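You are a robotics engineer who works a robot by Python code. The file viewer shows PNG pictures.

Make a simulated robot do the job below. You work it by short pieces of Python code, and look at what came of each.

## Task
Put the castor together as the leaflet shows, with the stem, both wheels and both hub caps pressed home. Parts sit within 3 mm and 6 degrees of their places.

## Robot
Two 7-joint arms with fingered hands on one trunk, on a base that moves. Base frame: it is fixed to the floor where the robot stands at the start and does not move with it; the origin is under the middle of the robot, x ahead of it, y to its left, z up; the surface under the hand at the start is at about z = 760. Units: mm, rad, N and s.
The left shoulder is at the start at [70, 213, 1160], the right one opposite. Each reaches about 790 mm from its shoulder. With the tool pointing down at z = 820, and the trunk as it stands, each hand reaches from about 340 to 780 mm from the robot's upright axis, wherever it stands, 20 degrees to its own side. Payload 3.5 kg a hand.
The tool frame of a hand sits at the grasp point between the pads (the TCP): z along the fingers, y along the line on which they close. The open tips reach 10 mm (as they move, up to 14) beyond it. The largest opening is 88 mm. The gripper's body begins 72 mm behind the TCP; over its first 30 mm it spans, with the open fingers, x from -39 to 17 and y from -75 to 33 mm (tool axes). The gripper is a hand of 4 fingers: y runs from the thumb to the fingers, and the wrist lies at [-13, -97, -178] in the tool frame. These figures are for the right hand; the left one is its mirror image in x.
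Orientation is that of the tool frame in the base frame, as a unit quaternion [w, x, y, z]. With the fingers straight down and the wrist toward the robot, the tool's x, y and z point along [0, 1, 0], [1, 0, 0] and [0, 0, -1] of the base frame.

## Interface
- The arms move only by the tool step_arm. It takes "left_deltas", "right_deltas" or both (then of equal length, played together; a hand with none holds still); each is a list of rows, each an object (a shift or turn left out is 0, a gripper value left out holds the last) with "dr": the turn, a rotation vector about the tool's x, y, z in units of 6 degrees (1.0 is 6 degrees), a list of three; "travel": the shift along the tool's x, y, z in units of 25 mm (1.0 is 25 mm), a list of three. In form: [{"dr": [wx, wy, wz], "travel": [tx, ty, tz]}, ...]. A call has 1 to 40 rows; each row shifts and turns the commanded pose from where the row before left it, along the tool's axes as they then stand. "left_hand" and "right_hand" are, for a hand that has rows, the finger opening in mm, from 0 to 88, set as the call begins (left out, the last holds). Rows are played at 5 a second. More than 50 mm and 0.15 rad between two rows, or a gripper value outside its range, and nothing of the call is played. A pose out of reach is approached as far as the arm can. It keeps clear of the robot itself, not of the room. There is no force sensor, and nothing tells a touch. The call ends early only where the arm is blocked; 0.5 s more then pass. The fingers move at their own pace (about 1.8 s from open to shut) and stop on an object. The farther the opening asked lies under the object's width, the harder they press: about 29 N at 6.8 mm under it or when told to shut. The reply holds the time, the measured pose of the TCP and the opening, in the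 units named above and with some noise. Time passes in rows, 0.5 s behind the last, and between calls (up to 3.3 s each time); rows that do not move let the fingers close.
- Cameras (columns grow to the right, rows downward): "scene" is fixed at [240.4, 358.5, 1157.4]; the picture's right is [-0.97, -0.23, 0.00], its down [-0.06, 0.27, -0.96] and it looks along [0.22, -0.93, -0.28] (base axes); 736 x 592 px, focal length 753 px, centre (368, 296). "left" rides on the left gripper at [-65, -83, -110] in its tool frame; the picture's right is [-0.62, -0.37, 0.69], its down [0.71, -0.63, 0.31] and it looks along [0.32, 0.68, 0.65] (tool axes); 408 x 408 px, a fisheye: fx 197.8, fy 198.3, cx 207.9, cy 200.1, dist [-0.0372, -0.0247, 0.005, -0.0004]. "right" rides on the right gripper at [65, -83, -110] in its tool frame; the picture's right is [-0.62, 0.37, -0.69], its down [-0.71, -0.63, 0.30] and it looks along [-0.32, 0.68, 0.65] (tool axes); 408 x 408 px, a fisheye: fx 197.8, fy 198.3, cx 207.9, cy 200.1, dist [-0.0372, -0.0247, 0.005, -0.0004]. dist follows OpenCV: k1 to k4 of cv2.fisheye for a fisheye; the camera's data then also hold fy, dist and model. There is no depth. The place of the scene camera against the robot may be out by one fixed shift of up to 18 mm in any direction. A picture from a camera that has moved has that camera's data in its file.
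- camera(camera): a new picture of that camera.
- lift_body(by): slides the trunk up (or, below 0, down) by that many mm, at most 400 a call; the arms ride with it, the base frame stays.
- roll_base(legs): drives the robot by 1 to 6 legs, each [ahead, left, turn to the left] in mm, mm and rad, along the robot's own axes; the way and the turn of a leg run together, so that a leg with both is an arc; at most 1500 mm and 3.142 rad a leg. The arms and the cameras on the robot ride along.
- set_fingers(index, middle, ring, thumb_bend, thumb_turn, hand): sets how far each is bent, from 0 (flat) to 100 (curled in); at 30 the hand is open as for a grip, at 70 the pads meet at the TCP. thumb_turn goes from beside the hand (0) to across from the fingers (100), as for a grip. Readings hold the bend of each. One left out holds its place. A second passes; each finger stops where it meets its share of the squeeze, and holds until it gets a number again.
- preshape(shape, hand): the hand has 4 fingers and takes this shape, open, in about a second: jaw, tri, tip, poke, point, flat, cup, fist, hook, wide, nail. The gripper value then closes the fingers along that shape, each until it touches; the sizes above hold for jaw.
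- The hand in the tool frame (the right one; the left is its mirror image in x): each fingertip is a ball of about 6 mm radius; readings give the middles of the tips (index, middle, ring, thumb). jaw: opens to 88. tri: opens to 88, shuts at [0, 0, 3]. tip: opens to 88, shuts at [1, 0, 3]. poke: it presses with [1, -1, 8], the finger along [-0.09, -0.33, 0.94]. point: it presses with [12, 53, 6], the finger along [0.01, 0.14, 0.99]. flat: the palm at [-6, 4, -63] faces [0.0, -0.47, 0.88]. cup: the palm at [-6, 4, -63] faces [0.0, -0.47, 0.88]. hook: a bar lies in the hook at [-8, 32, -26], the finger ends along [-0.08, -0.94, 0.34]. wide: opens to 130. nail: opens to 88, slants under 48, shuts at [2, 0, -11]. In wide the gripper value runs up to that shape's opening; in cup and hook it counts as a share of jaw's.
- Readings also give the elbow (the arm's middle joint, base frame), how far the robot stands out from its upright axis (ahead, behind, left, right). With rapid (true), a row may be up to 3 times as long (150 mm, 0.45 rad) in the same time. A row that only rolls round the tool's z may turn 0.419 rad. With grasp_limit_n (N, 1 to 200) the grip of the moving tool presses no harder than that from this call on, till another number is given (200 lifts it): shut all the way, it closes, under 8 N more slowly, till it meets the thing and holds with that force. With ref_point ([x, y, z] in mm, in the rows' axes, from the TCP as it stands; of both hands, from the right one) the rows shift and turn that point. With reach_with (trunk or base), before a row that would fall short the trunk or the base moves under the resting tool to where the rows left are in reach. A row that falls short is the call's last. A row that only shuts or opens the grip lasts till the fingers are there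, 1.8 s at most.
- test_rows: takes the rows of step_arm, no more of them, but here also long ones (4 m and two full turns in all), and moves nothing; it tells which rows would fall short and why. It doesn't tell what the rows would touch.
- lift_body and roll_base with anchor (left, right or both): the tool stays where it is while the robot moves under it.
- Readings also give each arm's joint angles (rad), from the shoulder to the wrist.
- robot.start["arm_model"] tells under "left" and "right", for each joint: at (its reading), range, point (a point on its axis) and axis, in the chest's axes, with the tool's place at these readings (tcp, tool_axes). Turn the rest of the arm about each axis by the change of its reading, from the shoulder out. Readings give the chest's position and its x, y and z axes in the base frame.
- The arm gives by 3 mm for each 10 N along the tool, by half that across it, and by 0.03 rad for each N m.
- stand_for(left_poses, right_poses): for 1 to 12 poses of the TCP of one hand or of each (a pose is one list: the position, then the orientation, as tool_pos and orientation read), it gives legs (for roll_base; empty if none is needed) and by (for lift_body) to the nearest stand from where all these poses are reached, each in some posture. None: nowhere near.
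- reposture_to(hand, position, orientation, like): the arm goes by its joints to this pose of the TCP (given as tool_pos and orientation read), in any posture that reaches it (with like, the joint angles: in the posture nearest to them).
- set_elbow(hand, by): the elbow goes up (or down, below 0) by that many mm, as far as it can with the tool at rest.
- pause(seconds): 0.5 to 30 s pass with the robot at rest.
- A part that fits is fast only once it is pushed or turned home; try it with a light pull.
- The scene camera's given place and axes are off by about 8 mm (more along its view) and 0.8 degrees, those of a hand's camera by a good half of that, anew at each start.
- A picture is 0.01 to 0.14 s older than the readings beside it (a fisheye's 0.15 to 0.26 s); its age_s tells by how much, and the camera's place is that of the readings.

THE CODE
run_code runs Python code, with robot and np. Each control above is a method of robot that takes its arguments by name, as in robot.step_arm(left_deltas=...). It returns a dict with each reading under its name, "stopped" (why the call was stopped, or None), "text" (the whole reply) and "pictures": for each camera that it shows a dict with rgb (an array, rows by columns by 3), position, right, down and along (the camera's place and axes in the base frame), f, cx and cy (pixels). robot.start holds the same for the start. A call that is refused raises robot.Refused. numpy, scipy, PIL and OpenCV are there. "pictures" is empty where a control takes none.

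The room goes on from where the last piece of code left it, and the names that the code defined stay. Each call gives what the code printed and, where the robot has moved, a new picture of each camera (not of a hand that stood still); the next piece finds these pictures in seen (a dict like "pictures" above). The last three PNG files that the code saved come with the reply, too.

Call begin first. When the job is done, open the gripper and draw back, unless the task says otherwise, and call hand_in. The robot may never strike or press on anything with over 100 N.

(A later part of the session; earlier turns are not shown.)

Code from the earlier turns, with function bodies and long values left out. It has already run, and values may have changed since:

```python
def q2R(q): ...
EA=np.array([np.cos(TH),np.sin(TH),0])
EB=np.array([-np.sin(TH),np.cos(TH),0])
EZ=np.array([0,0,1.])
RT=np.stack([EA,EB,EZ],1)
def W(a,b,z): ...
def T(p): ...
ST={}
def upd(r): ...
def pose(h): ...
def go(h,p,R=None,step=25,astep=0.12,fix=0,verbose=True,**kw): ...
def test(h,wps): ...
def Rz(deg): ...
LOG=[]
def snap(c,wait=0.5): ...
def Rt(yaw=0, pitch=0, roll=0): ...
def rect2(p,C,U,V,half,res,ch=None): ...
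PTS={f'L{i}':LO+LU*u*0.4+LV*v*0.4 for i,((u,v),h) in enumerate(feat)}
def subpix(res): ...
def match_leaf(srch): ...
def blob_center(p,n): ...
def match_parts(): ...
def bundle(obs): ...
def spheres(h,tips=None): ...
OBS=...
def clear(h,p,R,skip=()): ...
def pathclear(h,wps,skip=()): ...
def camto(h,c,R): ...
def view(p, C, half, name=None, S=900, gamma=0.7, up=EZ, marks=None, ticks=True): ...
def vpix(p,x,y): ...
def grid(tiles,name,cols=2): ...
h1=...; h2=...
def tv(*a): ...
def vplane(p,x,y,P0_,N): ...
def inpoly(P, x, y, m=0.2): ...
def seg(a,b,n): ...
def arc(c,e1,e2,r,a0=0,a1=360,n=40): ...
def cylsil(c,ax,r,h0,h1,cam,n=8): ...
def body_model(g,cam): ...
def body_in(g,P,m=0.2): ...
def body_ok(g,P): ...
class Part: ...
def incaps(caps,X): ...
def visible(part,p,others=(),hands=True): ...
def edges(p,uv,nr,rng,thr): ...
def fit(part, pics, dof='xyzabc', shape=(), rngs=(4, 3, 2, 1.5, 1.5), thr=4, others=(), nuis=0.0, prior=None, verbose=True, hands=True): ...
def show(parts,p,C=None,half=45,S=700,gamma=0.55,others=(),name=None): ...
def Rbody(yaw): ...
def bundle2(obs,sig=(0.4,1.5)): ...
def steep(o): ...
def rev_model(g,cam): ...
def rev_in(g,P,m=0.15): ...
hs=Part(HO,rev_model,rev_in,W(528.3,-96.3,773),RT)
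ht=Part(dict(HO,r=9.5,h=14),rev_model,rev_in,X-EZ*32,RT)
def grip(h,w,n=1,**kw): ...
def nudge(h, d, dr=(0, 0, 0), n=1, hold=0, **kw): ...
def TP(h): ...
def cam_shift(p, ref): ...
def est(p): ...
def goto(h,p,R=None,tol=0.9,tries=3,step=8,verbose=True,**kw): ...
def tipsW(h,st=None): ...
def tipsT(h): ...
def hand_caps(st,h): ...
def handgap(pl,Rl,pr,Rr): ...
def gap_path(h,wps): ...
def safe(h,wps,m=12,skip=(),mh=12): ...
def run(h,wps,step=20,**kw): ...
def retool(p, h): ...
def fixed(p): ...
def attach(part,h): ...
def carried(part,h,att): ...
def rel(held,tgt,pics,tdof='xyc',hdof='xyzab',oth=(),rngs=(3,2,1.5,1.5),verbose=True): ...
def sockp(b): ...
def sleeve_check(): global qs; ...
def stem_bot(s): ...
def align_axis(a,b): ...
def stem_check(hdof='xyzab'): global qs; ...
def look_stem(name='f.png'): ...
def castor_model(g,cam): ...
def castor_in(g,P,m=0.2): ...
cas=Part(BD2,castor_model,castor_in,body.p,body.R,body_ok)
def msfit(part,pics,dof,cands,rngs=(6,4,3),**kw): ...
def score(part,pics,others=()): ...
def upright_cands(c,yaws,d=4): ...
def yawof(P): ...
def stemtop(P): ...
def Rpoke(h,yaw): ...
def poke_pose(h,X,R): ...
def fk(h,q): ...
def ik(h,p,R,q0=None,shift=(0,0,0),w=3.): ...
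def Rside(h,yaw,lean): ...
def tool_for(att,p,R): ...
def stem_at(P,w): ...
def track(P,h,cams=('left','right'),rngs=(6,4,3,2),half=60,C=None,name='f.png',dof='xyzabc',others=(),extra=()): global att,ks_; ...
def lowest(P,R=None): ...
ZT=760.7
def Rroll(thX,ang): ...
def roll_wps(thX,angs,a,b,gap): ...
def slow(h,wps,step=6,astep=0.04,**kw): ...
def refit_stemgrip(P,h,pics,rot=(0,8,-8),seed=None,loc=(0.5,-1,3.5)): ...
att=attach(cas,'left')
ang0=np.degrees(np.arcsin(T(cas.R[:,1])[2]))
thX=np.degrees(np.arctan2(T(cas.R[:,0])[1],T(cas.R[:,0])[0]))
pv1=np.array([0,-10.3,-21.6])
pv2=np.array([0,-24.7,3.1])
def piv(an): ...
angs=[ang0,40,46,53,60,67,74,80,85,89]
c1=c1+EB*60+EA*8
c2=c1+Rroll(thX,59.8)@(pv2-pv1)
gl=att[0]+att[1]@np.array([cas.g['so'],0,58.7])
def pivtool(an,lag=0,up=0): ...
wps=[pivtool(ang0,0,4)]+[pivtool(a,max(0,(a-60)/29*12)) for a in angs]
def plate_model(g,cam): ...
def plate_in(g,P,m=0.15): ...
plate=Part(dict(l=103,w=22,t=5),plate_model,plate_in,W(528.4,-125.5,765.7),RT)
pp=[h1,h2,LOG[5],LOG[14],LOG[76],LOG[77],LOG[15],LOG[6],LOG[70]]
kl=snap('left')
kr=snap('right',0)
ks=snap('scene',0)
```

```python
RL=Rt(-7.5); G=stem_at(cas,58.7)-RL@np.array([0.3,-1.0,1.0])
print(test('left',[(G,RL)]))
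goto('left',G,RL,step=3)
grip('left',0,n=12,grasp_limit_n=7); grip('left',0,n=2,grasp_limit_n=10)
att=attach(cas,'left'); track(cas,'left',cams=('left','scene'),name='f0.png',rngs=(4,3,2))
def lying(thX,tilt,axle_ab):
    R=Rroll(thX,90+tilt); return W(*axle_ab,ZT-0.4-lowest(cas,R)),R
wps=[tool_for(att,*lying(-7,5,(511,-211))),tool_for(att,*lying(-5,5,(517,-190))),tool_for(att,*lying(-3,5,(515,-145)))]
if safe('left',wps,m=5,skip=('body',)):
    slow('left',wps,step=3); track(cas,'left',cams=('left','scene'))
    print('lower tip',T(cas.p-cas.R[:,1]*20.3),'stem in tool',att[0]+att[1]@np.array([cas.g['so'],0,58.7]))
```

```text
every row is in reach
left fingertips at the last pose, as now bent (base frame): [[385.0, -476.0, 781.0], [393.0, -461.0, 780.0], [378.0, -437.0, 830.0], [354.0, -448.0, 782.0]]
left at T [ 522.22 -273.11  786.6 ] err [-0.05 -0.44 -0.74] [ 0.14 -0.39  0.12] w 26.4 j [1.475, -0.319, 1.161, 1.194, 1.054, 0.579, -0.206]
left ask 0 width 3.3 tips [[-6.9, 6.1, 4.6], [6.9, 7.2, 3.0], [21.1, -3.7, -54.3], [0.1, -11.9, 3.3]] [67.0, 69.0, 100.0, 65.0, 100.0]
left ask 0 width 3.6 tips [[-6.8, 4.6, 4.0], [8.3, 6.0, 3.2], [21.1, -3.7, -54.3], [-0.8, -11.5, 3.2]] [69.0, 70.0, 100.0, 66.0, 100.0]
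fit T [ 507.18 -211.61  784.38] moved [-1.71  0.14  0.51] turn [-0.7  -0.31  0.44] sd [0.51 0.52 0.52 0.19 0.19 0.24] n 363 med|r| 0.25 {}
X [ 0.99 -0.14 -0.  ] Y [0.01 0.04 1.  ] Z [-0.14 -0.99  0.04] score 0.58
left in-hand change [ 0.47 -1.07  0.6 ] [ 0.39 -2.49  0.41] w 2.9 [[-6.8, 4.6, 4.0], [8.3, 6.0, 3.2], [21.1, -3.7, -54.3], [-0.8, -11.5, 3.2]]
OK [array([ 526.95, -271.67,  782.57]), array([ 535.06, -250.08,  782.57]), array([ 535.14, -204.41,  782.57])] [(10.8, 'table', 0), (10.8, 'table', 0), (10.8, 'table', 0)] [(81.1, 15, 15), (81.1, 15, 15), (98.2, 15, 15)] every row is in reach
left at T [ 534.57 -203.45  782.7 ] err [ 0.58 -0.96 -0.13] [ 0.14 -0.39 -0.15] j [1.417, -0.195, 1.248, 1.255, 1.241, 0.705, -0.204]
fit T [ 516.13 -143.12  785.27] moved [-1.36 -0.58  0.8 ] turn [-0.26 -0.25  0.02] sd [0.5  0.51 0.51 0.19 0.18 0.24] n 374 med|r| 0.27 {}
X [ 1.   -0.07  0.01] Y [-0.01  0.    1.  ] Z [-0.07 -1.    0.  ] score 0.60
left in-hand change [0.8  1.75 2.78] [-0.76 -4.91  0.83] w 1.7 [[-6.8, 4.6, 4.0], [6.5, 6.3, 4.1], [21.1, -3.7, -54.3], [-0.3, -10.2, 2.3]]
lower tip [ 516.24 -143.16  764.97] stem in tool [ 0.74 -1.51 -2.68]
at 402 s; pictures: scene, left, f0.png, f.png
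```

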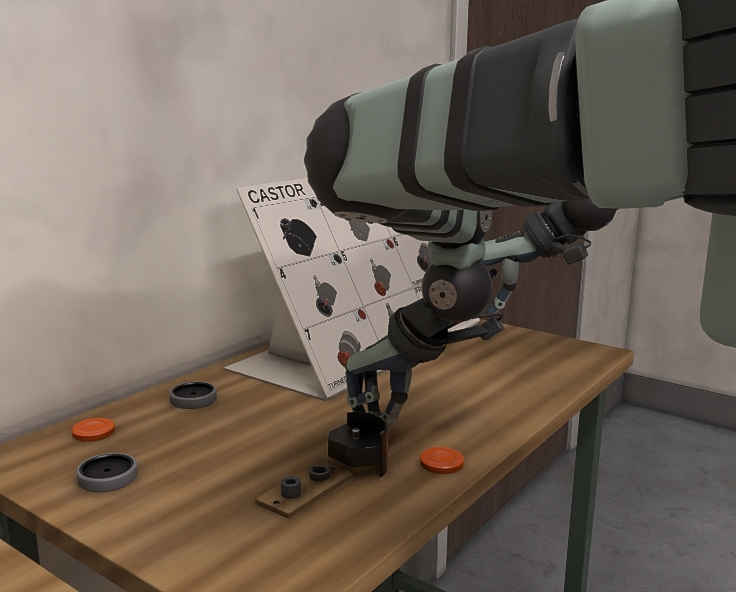

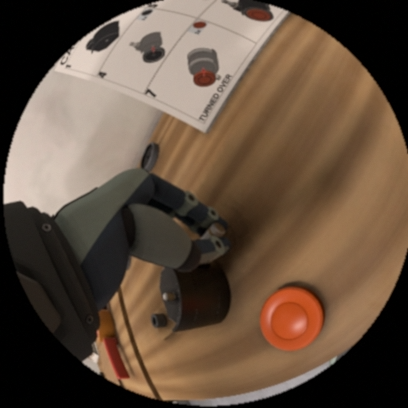

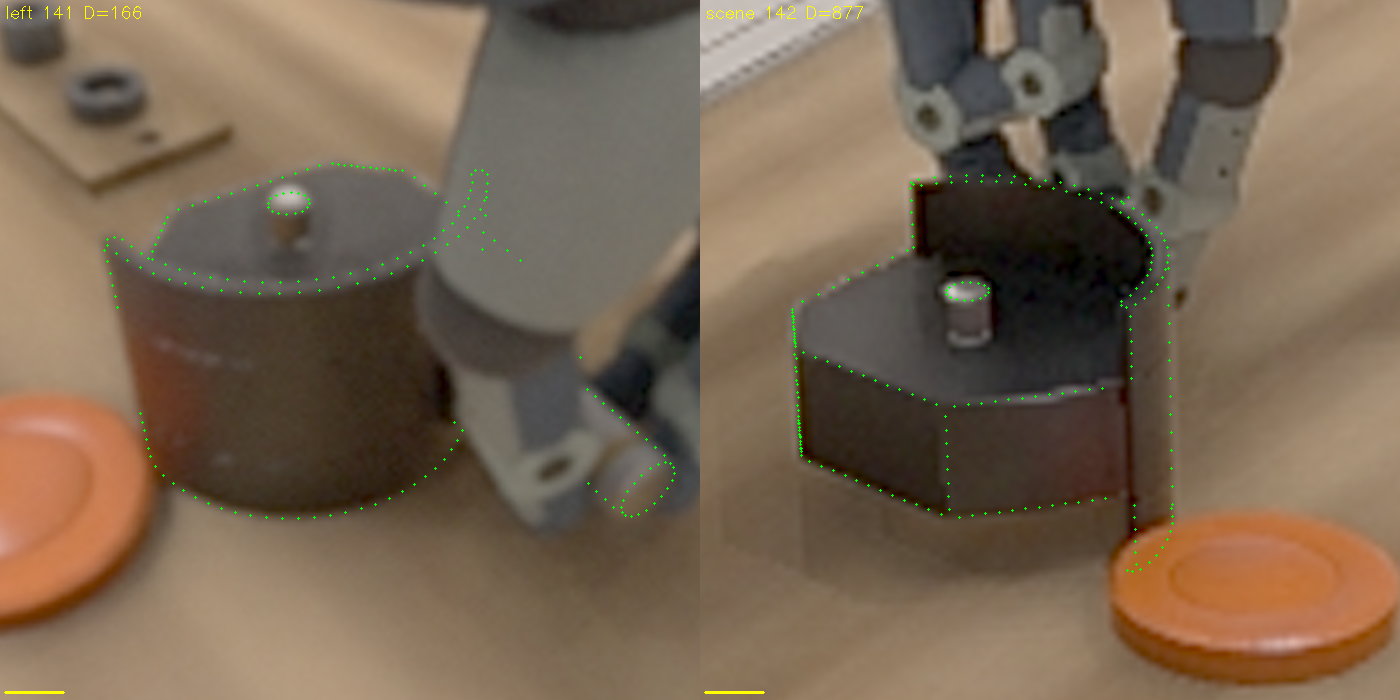

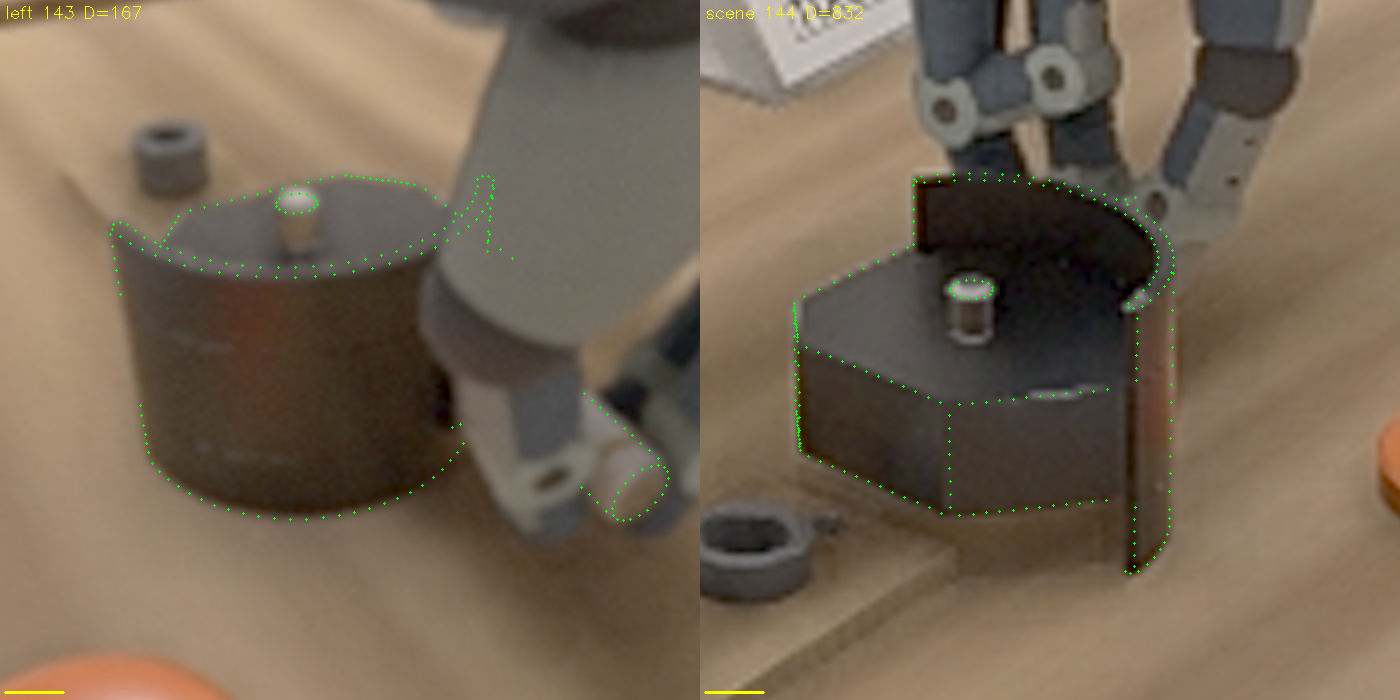

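```python
nudge('left',(0,0,-3),n=4,hold=1)
track(cas,'left',cams=('left','scene'))
print('lower tip',T(cas.p-cas.R[:,1]*20.3),'stem in tool',att[0]+att[1]@np.array([cas.g['so'],0,58.7]),TP('left'))
```

```text
fit T [ 516.63 -144.24  785.91] moved [-0.22  0.52 -0.54] turn [-0.13 -0.24  0.18] sd [0.5  0.5  0.5  0.2  0.17 0.24] n 372 med|r| 0.29 {}
X [ 1.   -0.06 -0.02] Y [ 0.02 -0.05  1.  ] Z [-0.06 -1.   -0.05] score 0.61
left in-hand change [ 0.6  -0.44 -3.18] [ 1.35  3.12 -0.15] w 1.7 [[-6.8, 4.6, 4.0], [6.9, 5.1, 2.8], [21.1, -3.7, -54.3], [-0.5, -8.2, 1.7]]
lower tip [ 516.32 -143.15  765.64] stem in tool [ 1.09 -1.66 -2.19] [ 535.52 -204.89  780.1 ]
at 404 s; pictures: scene, f.png
```

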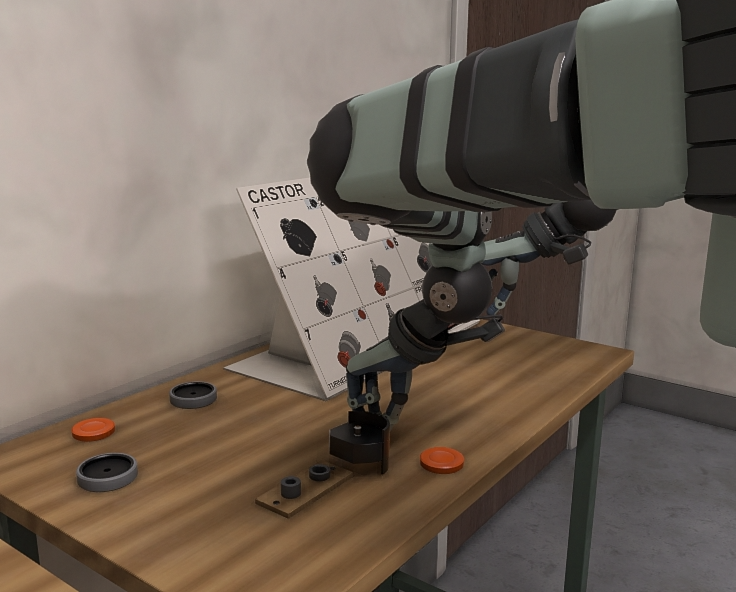

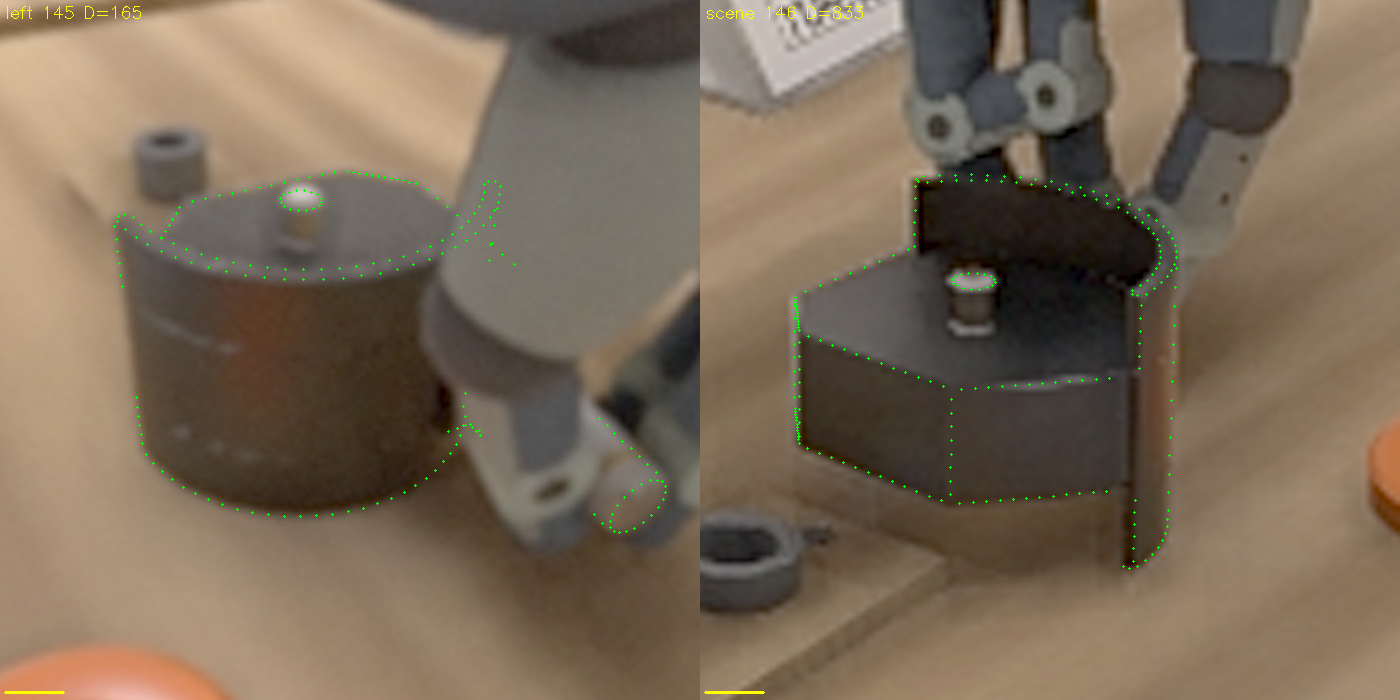

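```python
nudge('left',(0,0,-2),n=3,hold=1)
nudge('left',(-1,12,0),n=8); nudge('left',(-1.2,14.5,0),n=12,hold=1)
track(cas,'left',cams=('left','scene'))
print('lower tip',T(cas.p-cas.R[:,1]*20.3),'stem in tool',att[0]+att[1]@np.array([cas.g['so'],0,58.7]),TP('left'))
```

```text
fit T [ 517.21 -116.45  786.41] moved [-0.91 -0.72  0.43] turn [-0.25 -0.08  0.05] sd [0.51 0.52 0.51 0.19 0.18 0.25] n 353 med|r| 0.30 {}
X [ 0.99 -0.12  0.02] Y [-0.02 -0.03  1.  ] Z [-0.12 -0.99 -0.03] score 0.57
left in-hand change [ 2.19  3.48 -3.26] [-2.36 -1.17  3.04] w 0.8 [[-7.4, 2.5, 4.0], [8.1, 3.5, 3.3], [21.1, -3.7, -54.3], [-0.1, -8.1, 1.7]]
lower tip [ 517.61 -115.91  766.12] stem in tool [ 2.4  -1.52 -7.42] [ 532.44 -178.78  777.4 ]
at 410 s; pictures: scene, left, f.png
```

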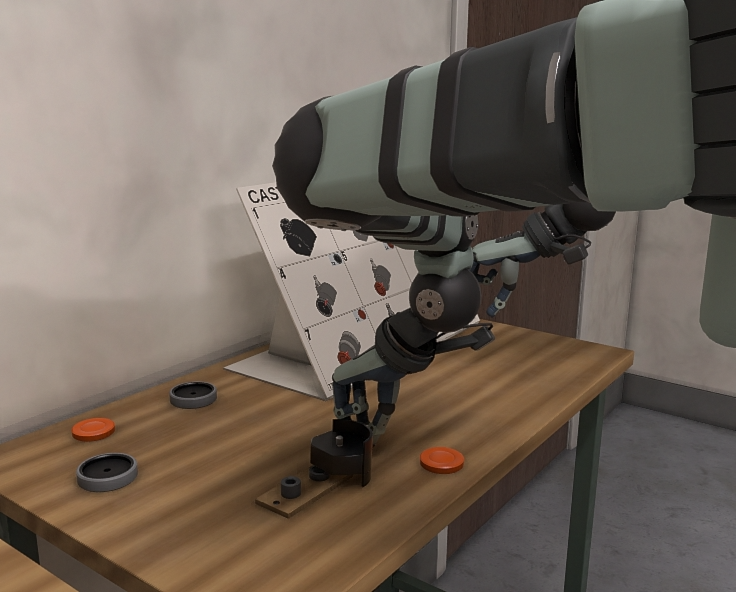

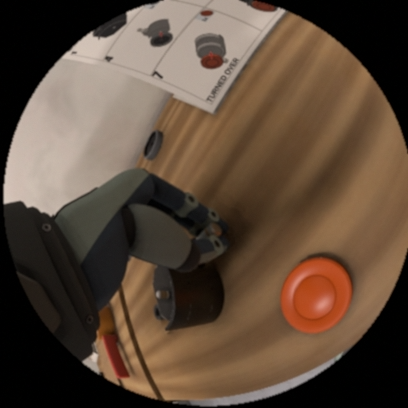

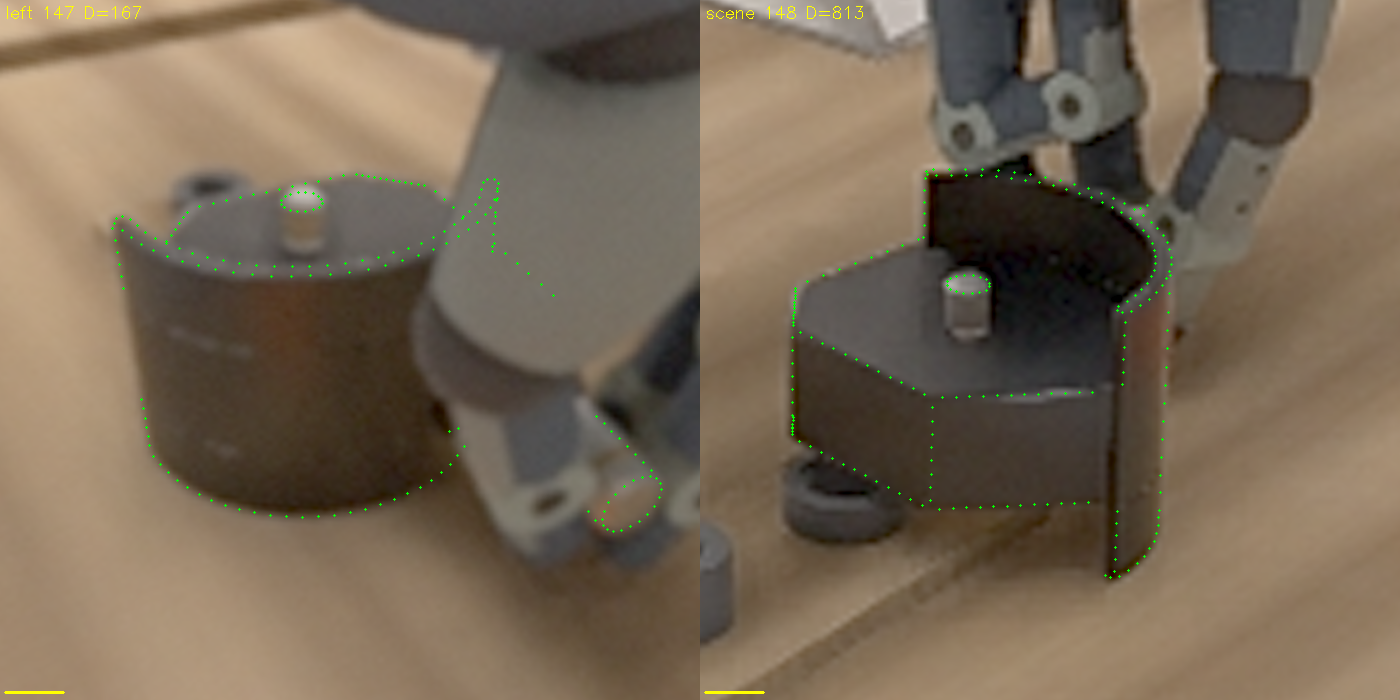

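```python
grip('left',14,n=3,grasp_limit_n=7); grip('left',28,n=3)
nudge('left',(0,-4,12),n=5); nudge('left',(0,-6,45),n=6)
track(cas,None,cams=('left','scene'),name='f0.png')
OBS['body']=(W(520,-135,0),55,812)
wps=[(W(560,-140,900),Rt(-10)),(W(680,20,880),Rt(-15)),(W(745,80,850),Rt(-5,10))]
if safe('left',wps):
    run('left',wps[:2]); w1=snap('left'); run('left',wps[2:],step=12); w2=snap('left'); w3=snap('scene',0)
    grid([view(w1,PTS['wA'],40,S=700,gamma=0.55),view(w2,PTS['wA'],40,S=700,gamma=0.55)],'f.png')
```

```text
left ask 14 width 13.2 tips [[-8.1, 12.9, 3.9], [7.1, 13.3, 3.1], [21.5, -5.4, -47.2], [0.6, -13.7, 3.4]] [63.0, 64.0, 95.0, 64.0, 100.0]
left ask 28 width 25.5 tips [[-8.4, 19.5, 3.8], [6.7, 20.0, 3.5], [21.5, -5.4, -47.2], [-0.4, -19.8, 2.4]] [57.0, 57.0, 95.0, 58.0, 100.0]
fit T [ 519.56 -115.16  787.19] moved [-0.43 -0.81  1.  ] turn [-0.11 -0.03 -0.13] sd [0.56 0.57 0.58 0.18 0.18 0.18] n 407 med|r| 0.27 {}
X [ 0.99 -0.16 -0.01] Y [ 0.01 -0.04  1.  ] Z [-0.16 -0.99 -0.04] score 0.68
OK [array([ 560., -140.,  900.]), array([680.,  20., 880.]), array([745.,  80., 850.])] [(13.9, 'body', 1), (74.3, 'body', 3), (41.0, 'table2', 3)] [(145.8, 15, 15), (228.8, 15, 15), (399.4, 15, 4)] every row is in reach
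left at T [678.89  18.65 879.3 ] err [1.11 1.35 0.7 ] [-0.24 -0.1   0.  ] w 25.5 j [1.765, 0.48, 1.047, 1.351, 0.658, 0.131, -0.929] elbow [ 377.3  199.4 1194.8]
left at T [747.25  77.6  849.4 ] err [-2.25  2.4   0.6 ] [ 0.12 -0.1   0.55] w 25.5 j [1.62, 0.466, 1.0, 1.079, 0.414, 0.18, -0.967] elbow [ 382.66  194.53 1151.  ]
at 423 s; pictures: scene, left, f0.png, f.png
```

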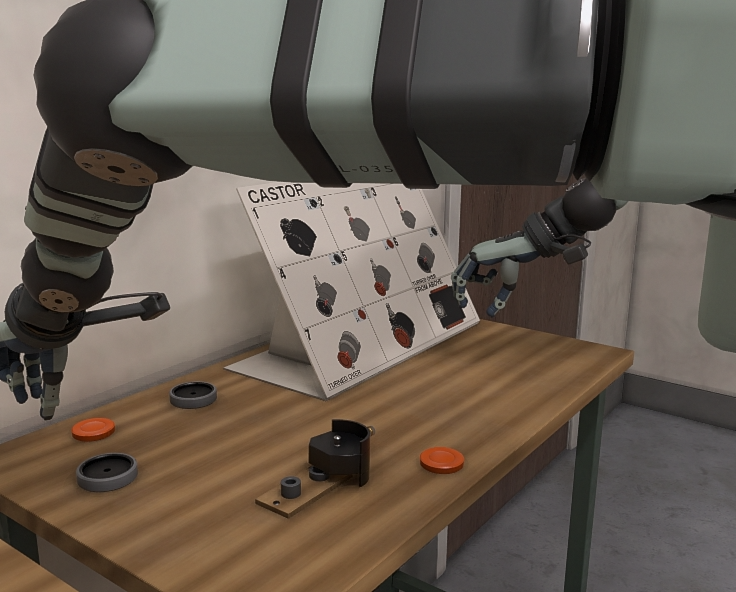

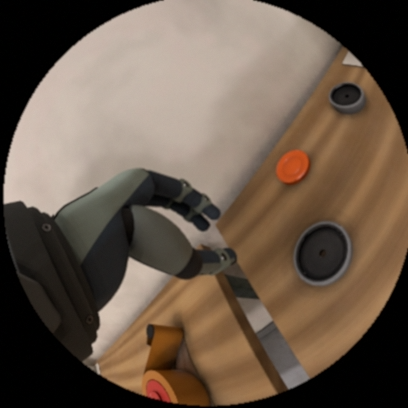

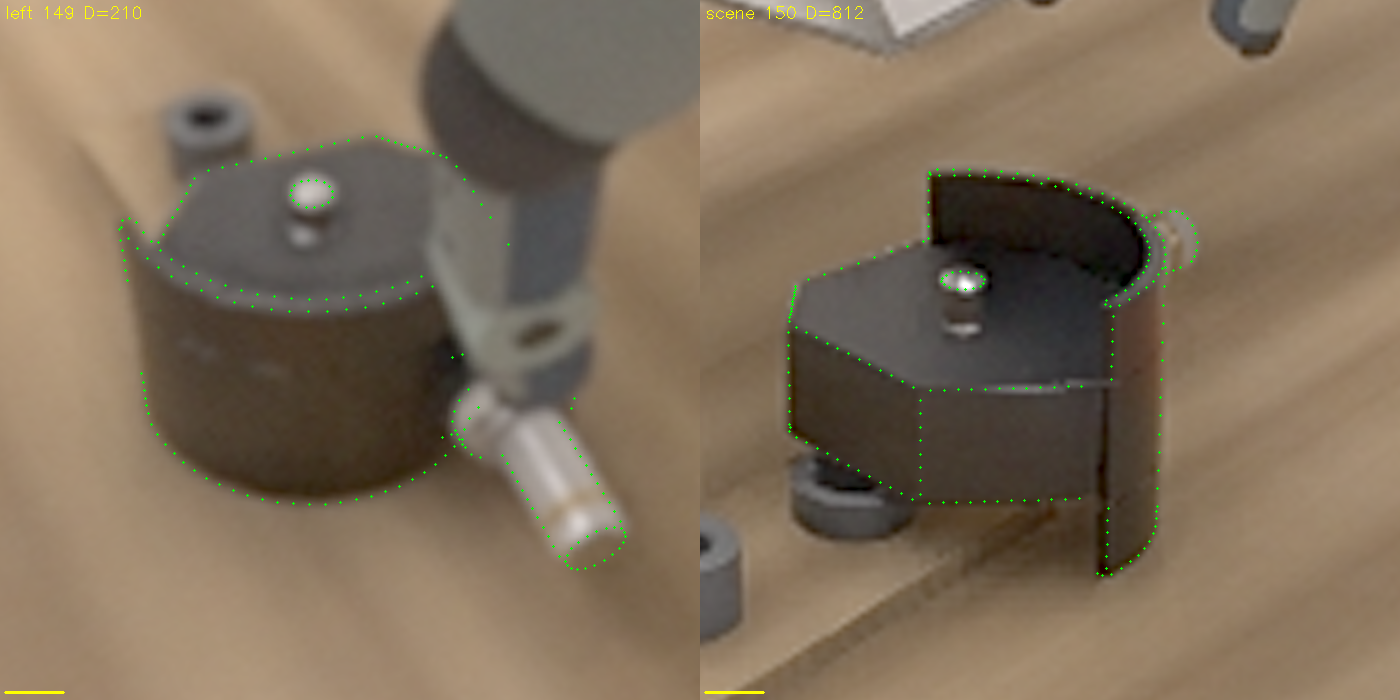

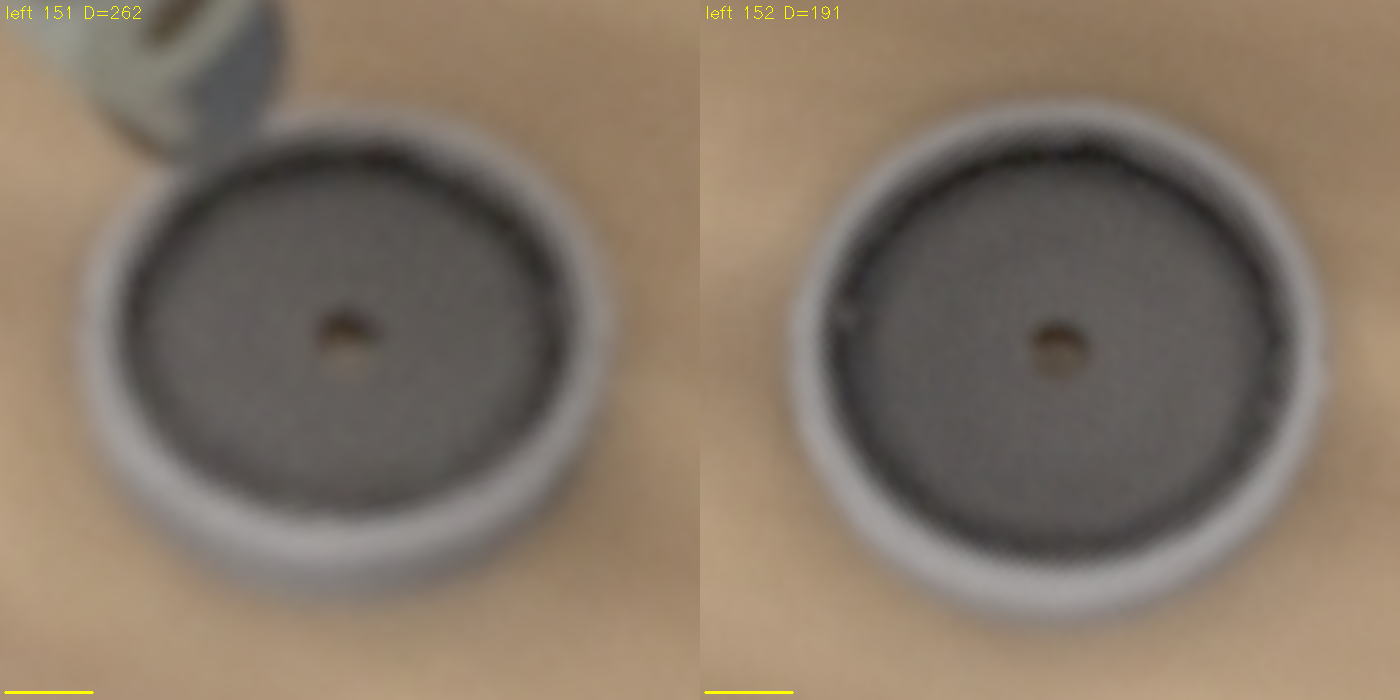

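```python
WH=dict(r=30,t=13.5,rr=25.5,d=5,rb=3.7,f=1.0,cyl=lambda g:[(g['r'],-g['t']+g['f'],-g['f'],4),(g['r']-g['f'],-g['t'],0,0)],
  circ=lambda g:[(g['r']-0.3,-0.4*g['f'],60),(g['r']-0.3,-g['t']+0.4*g['f'],60),(g['rr'],0,50),(g['rb'],-g['d'],14)],void=lambda g:[(g['rr'],-g['d'],1),(g['rb'],-20,1)])
wA=Part(WH,rev_model,lambda g,P:rev_in(g,P,0.5),W(707,35.7,774),RT); wB=Part(WH,rev_model,lambda g,P:rev_in(g,P,0.5),W(796.7,-152.4,774),RT)
pw=[w1,w2,w3,LOG[19],LOG[11],h2,LOG[5],LOG[70],LOG[76]]
fit(wA,pw,dof='xyz',shape=['r','t','rr','d','rb'],nuis=1,rngs=(3,2,1.5))
wB.g.update(wA.g); fit(wB,[w1,w2,w3,LOG[19],LOG[14],LOG[2],LOG[7],LOG[119]],dof='xyz',nuis=1,rngs=(3,2,1.5))
CP=dict(r=24,t=8,ri=14,cyl=lambda g:[(g['r'],-g['t'],-1,3),(g['r']-1,-g['t'],0,0)],circ=lambda g:[(g['r']-0.3,-0.8,60),(g['r']-0.2,-g['t']+0.2,60),(g['ri'],0.05,30)])
c1_=Part(CP,rev_model,lambda g,P:rev_in(g,P,0.4),W(450.5,-209,768.5),RT); c2_=Part(CP,rev_model,lambda g,P:rev_in(g,P,0.4),W(811,-16,768.5),RT)
pc=[LOG[143],LOG[147],LOG[149],w3,LOG[145]]
fit(c1_,pc,dof='xyz',shape=['r','t','ri'],nuis=1,rngs=(3,2,1.5))
c2_.g.update(c1_.g); fit(c2_,[w1,w2,w3,LOG[19],LOG[11],LOG[5],LOG[70]],dof='xyz',nuis=1,rngs=(3,2,1.5))
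grid([show(wA,fixed(k),half=38,S=500) for k in (w2,LOG[70],h2)]+[show(wA,w3,half=38,S=500),show(c1_,fixed(LOG[147]),half=32,S=500,gamma=0.9),show(c1_,w3,half=32,S=500,gamma=0.9)],'f.png',3)
```

```text
fit T [705.43  35.62 775.27] moved [-1.57 -0.08  1.27] turn [0. 0. 0.] sd [0.47 0.26 0.48] n 1369 med|r| 0.24 {'r': np.float64(25.95), 't': np.float64(17.22), 'rr': np.float64(25.58), 'd': np.float64(4.83), 'rb': np.float64(3.31)}
fit T [ 798.6  -152.81  772.02] moved [ 1.9  -0.41 -1.98] turn [0. 0. 0.] sd [0.5  0.35 0.46] n 1268 med|r| 0.21 {}
fit T [ 449.39 -207.97  767.53] moved [-1.11  1.03 -0.97] turn [0. 0. 0.] sd [0.25 0.32 0.54] n 595 med|r| 0.23 {'r': np.float64(24.22), 't': np.float64(7.15), 'ri': np.float64(14.15)}
fit T [811.78 -16.06 767.66] moved [ 0.78 -0.06 -0.84] turn [0. 0. 0.] sd [0.61 0.34 0.58] n 754 med|r| 0.23 {}
at 423 s; pictures: f.png
```

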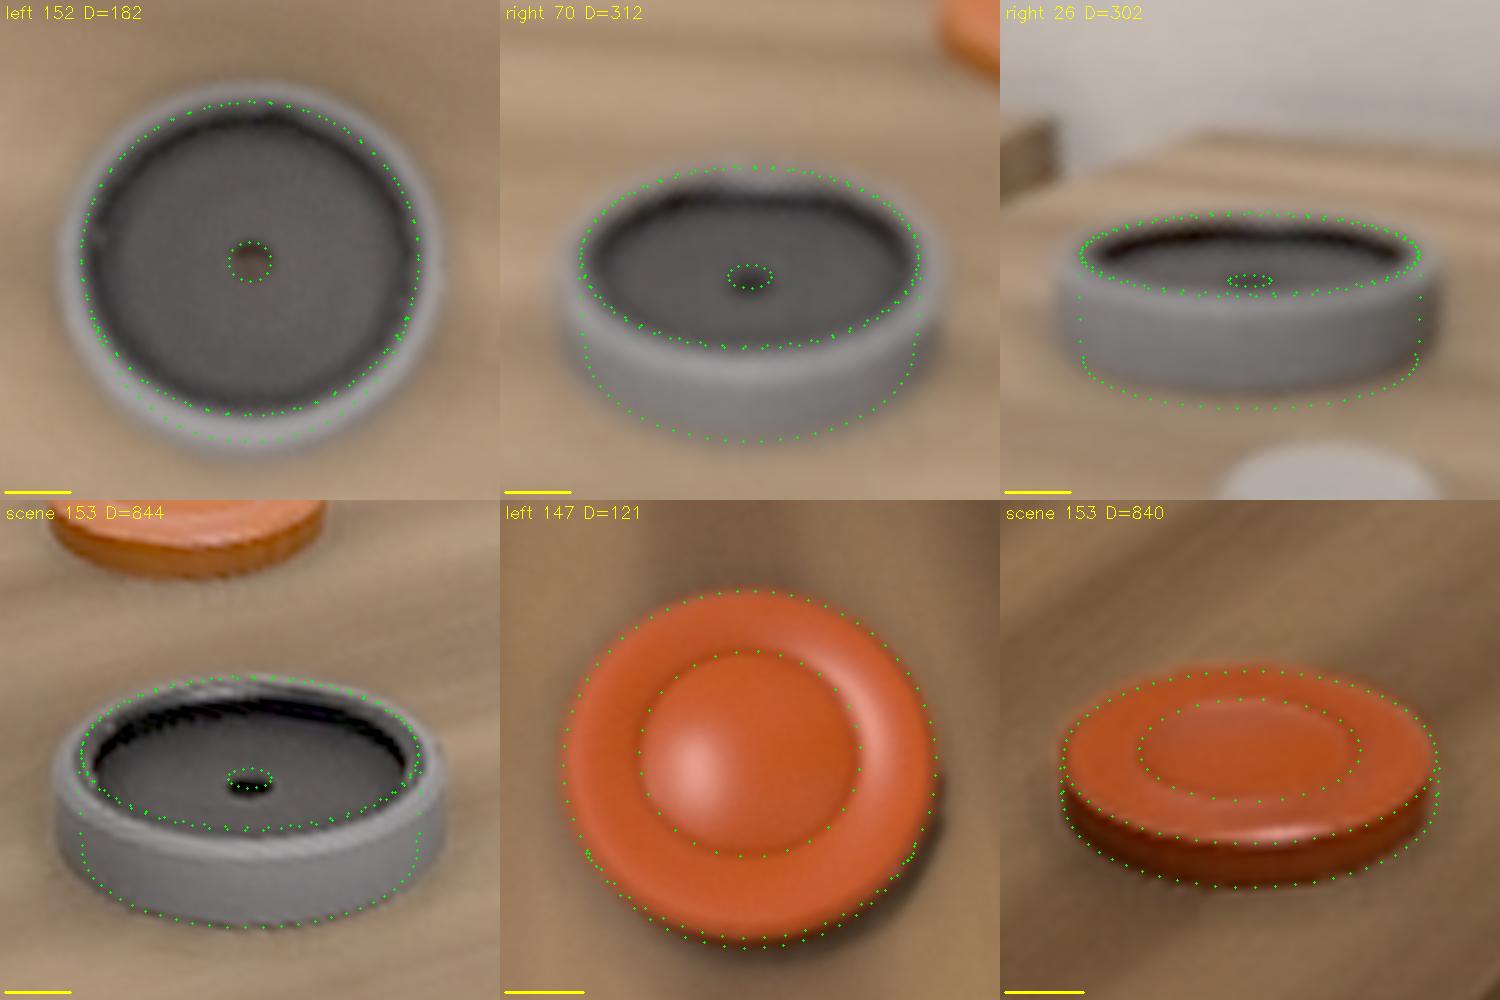

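```python
wA.g.update(r=29.5,t=13.5,d=6,rb=3.5); wA.p=W(706.5,35.7,774.2)
fit(wA,pw,dof='xyz',shape=['r','t','rr','d'],nuis=1,rngs=(1.2,1.2,1.2))
wB.g.update(wA.g); wB.p=W(797.5,-152.6,774.2); fit(wB,[w1,w2,w3,LOG[19],LOG[14],LOG[2],LOG[7],LOG[119]],dof='xyz',nuis=1,rngs=(1.2,1.2))
grid([show(wA,fixed(k),half=38,S=600) for k in (w2,LOG[70],h2,w3)],'f.png',2)
```

```text
fit T [706.01  35.84 773.42] moved [-0.49  0.14 -0.78] turn [0. 0. 0.] sd [0.46 0.26 0.47] n 1214 med|r| 0.22 {'r': np.float64(30.3), 't': np.float64(13.14), 'rr': np.float64(25.67), 'd': np.float64(4.54)}
fit T [ 797.25 -152.48  772.48] moved [-0.25  0.12 -1.72] turn [0. 0. 0.] sd [0.53 0.35 0.49] n 956 med|r| 0.23 {}
at 423 s; pictures: f.png
```

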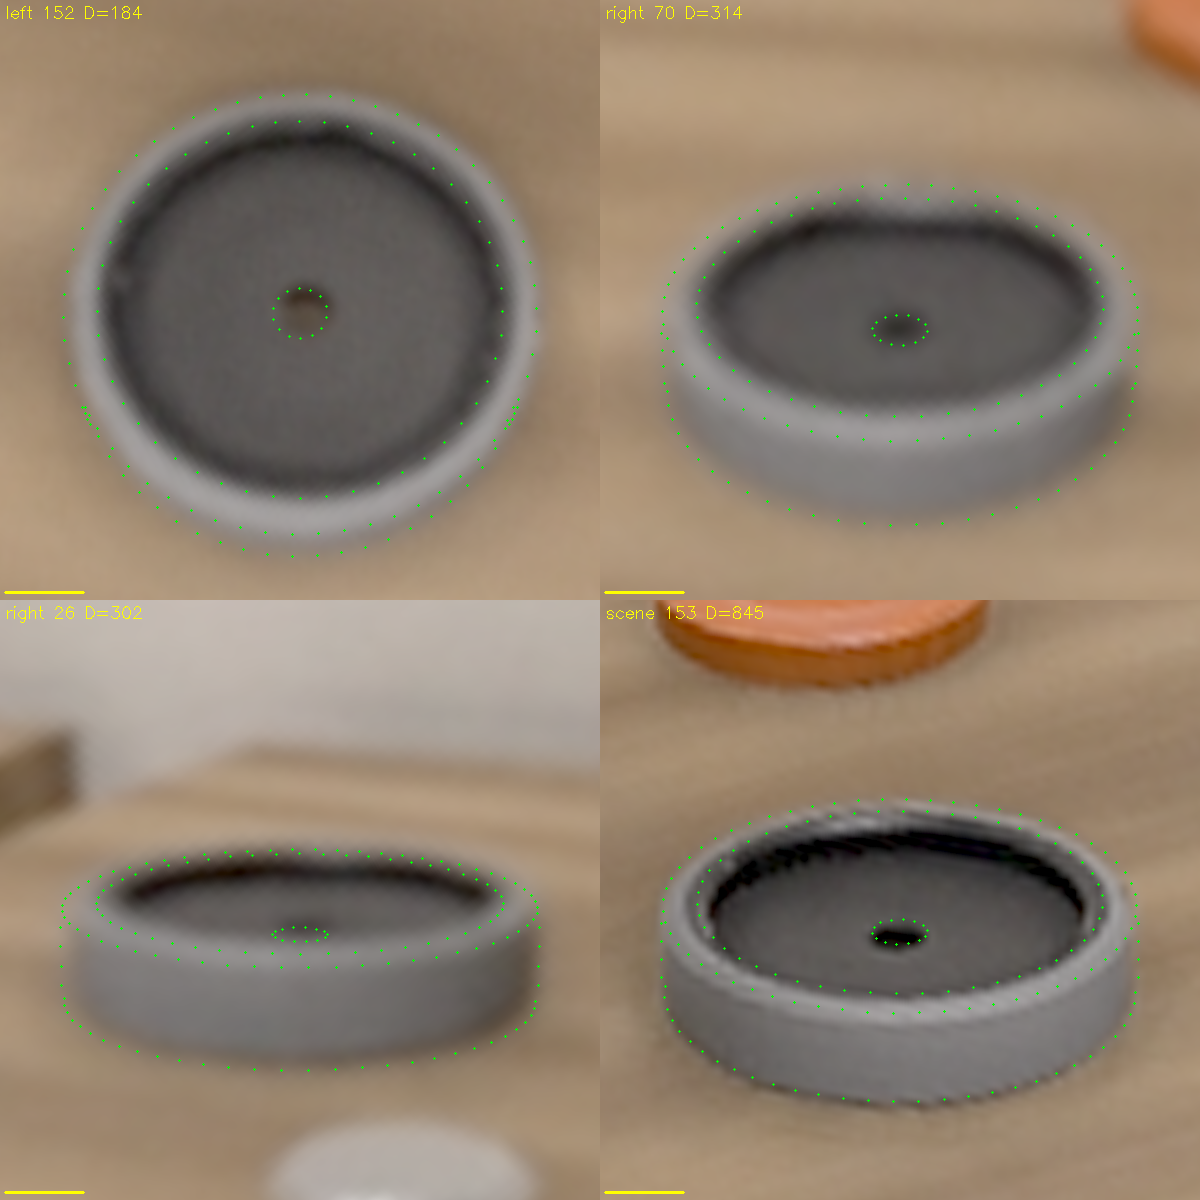

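```python
for w in(wA,wB): w.g.update(r=30.0,t=13,d=4.6); w.p[2]=773.6
upd(robot.preshape(shape='tip',hand='left')); grip('left',74,n=8,grasp_limit_n=7)
RW=Rt(-22)
wps=[(wA.p+EZ*50,RW)]
if safe('left',wps):
    run('left',wps,step=12); goto('left',wA.p+EZ*22,RW,step=6)
    kl=snap('left'); ks=snap('scene',0); fit(wA,[kl],dof='xy',rngs=(2,1.2,1.2))
    goto('left',wA.p+EZ*(-1.0),RW,step=4)
    kl=snap('left'); ks=snap('scene',0); fit(wA,[kl],dof='xy',rngs=(2,1.2,1.2)); p,R=pose('left'); print('wheel in tool',R.T@(wA.p-p),ST['left_fingertips'])
    grid([show(wA,k,half=55,S=700) for k in (kl,ks)],'f.png',2)
```

```text
left ask 74 width 73.2 tips [[-0.3, 42.6, 3.5], [7.4, -3.1, -39.6], [20.7, -6.2, -45.5], [-0.1, -44.1, 1.7]] [36.0, 93.0, 95.0, 37.0, 99.0]
OK [array([706.01,  35.84, 823.6 ])] [(38.0, 'table2', 3)] [(419.7, 15, 4)] every row is in reach
left at T [704.66  35.41 826.7 ] err [ 1.35  0.43 -3.1 ] [ 0.08  0.24 -0.48] w 73.2 j [1.641, 0.422, 0.963, 1.101, 0.463, -0.042, -1.108] elbow [ 386.9   182.41 1153.1 ]
left at T [706.54  36.11 796.1 ] err [-0.53 -0.27 -0.5 ] [-0.16 -0.33  0.29] w 73.2 j [1.559, 0.377, 0.939, 1.004, 0.401, -0.066, -1.129]
fit T [706.05  35.58 773.6 ] moved [ 0.05 -0.26  0.  ] turn [0. 0. 0.] sd [0.11 0.11] n 104 med|r| 0.31 {}
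left at T [706.2   35.64 772.9 ] err [-0.14 -0.06 -0.3 ] [0.16 0.16 0.29] w 73.2 j [1.499, 0.356, 0.927, 0.948, 0.351, -0.068, -1.136]
fit T [704.96  34.84 773.6 ] moved [-1.1  -0.74  0.  ] turn [0. 0. 0.] sd [0.11 0.12] n 97 med|r| 0.30 {}
wheel in tool [-1.   -0.92 -0.3 ] [[-0.3, 42.6, 3.5], [7.4, -3.1, -39.6], [20.7, -6.2, -45.5], [-0.1, -44.1, 1.7]]
at 432 s; pictures: scene, left, f.png
```

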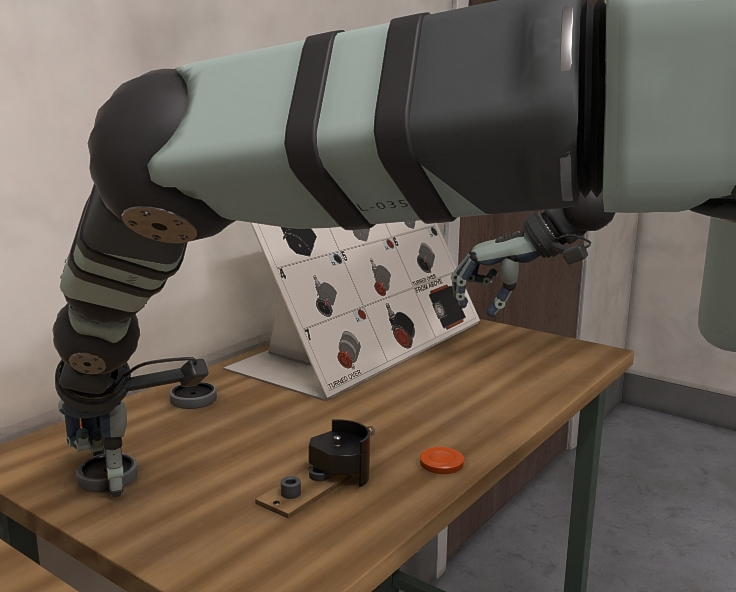

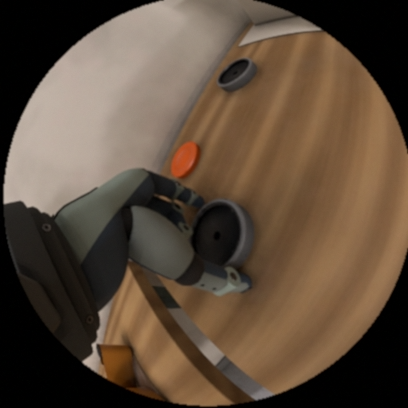

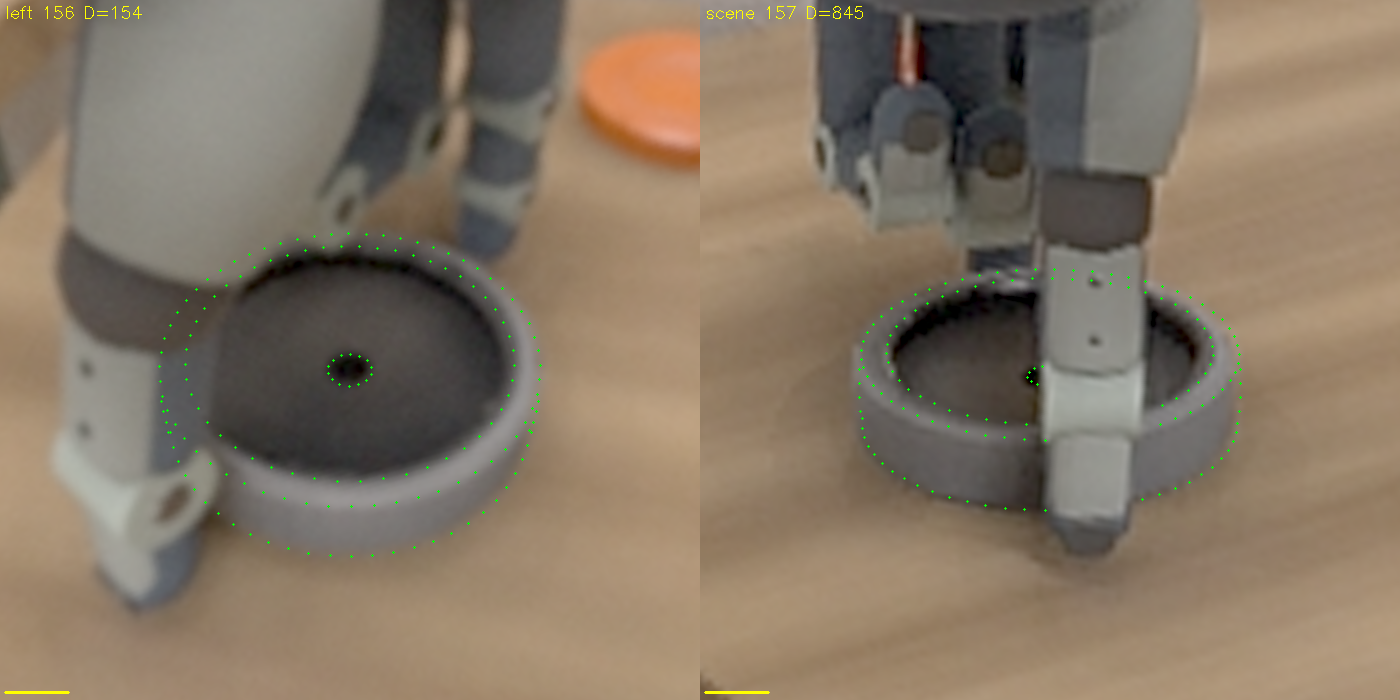

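```python
def hand_caps(st,h):
    p=np.array(st[h+'_tool_pos']); R=q2R(st[h+'_orientation']); out=[]; m=1 if h=='right' else -1
    for i,t in enumerate(np.array(st[h+'_fingertips'],float)):
        if i<3:
            if t[2]<-25: out.append((p+R@np.array([t[0],3,-30]),p+R@np.array([t[0],26,-28]),6)); continue
            pip=np.array([t[0],26+0.5*t[1],-28]); out+=[(p+R@(t+[0,1,0]),p+R@pip,5.5),(p+R@pip,p+R@np.array([t[0],30,-62]),7)]
        else:
            mcp=np.array([0,-29+0.15*t[1],-40]); out+=[(p+R@(t+[0,-1,0]),p+R@mcp,7.2),(p+R@(mcp+[0,0,-6]),p+R@np.array([-2*m,-22,-80]),12.5)]
    return out
grip('left',50,n=10,grasp_limit_n=7)
grip('left',50,n=2,grasp_limit_n=10)
att=attach(wA,'left')
nudge('left',(0,0,12),n=6); nudge('left',(0,0,25),n=4)
def track_disc(P,h,pics,others=(),rngs=(3,2,1.2,1.2),half=50,name='f.png'):
    global att
    carried(P,h,att); fit(P,pics,dof='xyzab',rngs=rngs[:2],others=others,verbose=False); fit(P,pics,dof='xyzab',rngs=rngs[2:],nuis=1,others=others)
    att=attach(P,h); print('axis',T(P.R[:,2]),'in tool',att[0],att[1][:,2],ST[h+'_gripper_width'],ST[h+'_fingertips'])
    grid([show(P,fixed(k),half=half,S=600) for k in pics],name,len(pics))
kl=snap('left'); ks=snap('scene',0); track_disc(wA,'left',[kl,ks])
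```

```text
left ask 50 width 55.3 tips [[0.8, 33.5, 4.1], [6.7, -2.0, -49.0], [20.8, -4.1, -54.4], [-0.1, -33.5, 2.9]] [45.0, 100.0, 100.0, 44.0, 100.0]
left ask 50 width 53.7 tips [[-0.8, 33.5, 3.6], [6.7, -2.0, -49.0], [20.8, -4.1, -54.4], [-0.1, -33.5, 2.9]] [45.0, 100.0, 100.0, 45.0, 100.0]
fit T [707.86  38.7  807.62] moved [ 0.78  0.11 -0.47] turn [-0.18 -0.28  0.  ] sd [0.71 0.5  0.78 0.35 0.31] n 199 med|r| 0.28 {}
axis [-0.   -0.01  1.  ] in tool [ 0.84 -0.23 -0.22] [-0.01  0.01 -1.  ] 54.0 [[-0.8, 33.5, 3.6], [6.7, -2.0, -49.0], [20.8, -4.1, -54.4], [-0.1, -33.5, 2.9]]
at 439 s; pictures: scene, left, f.png
```

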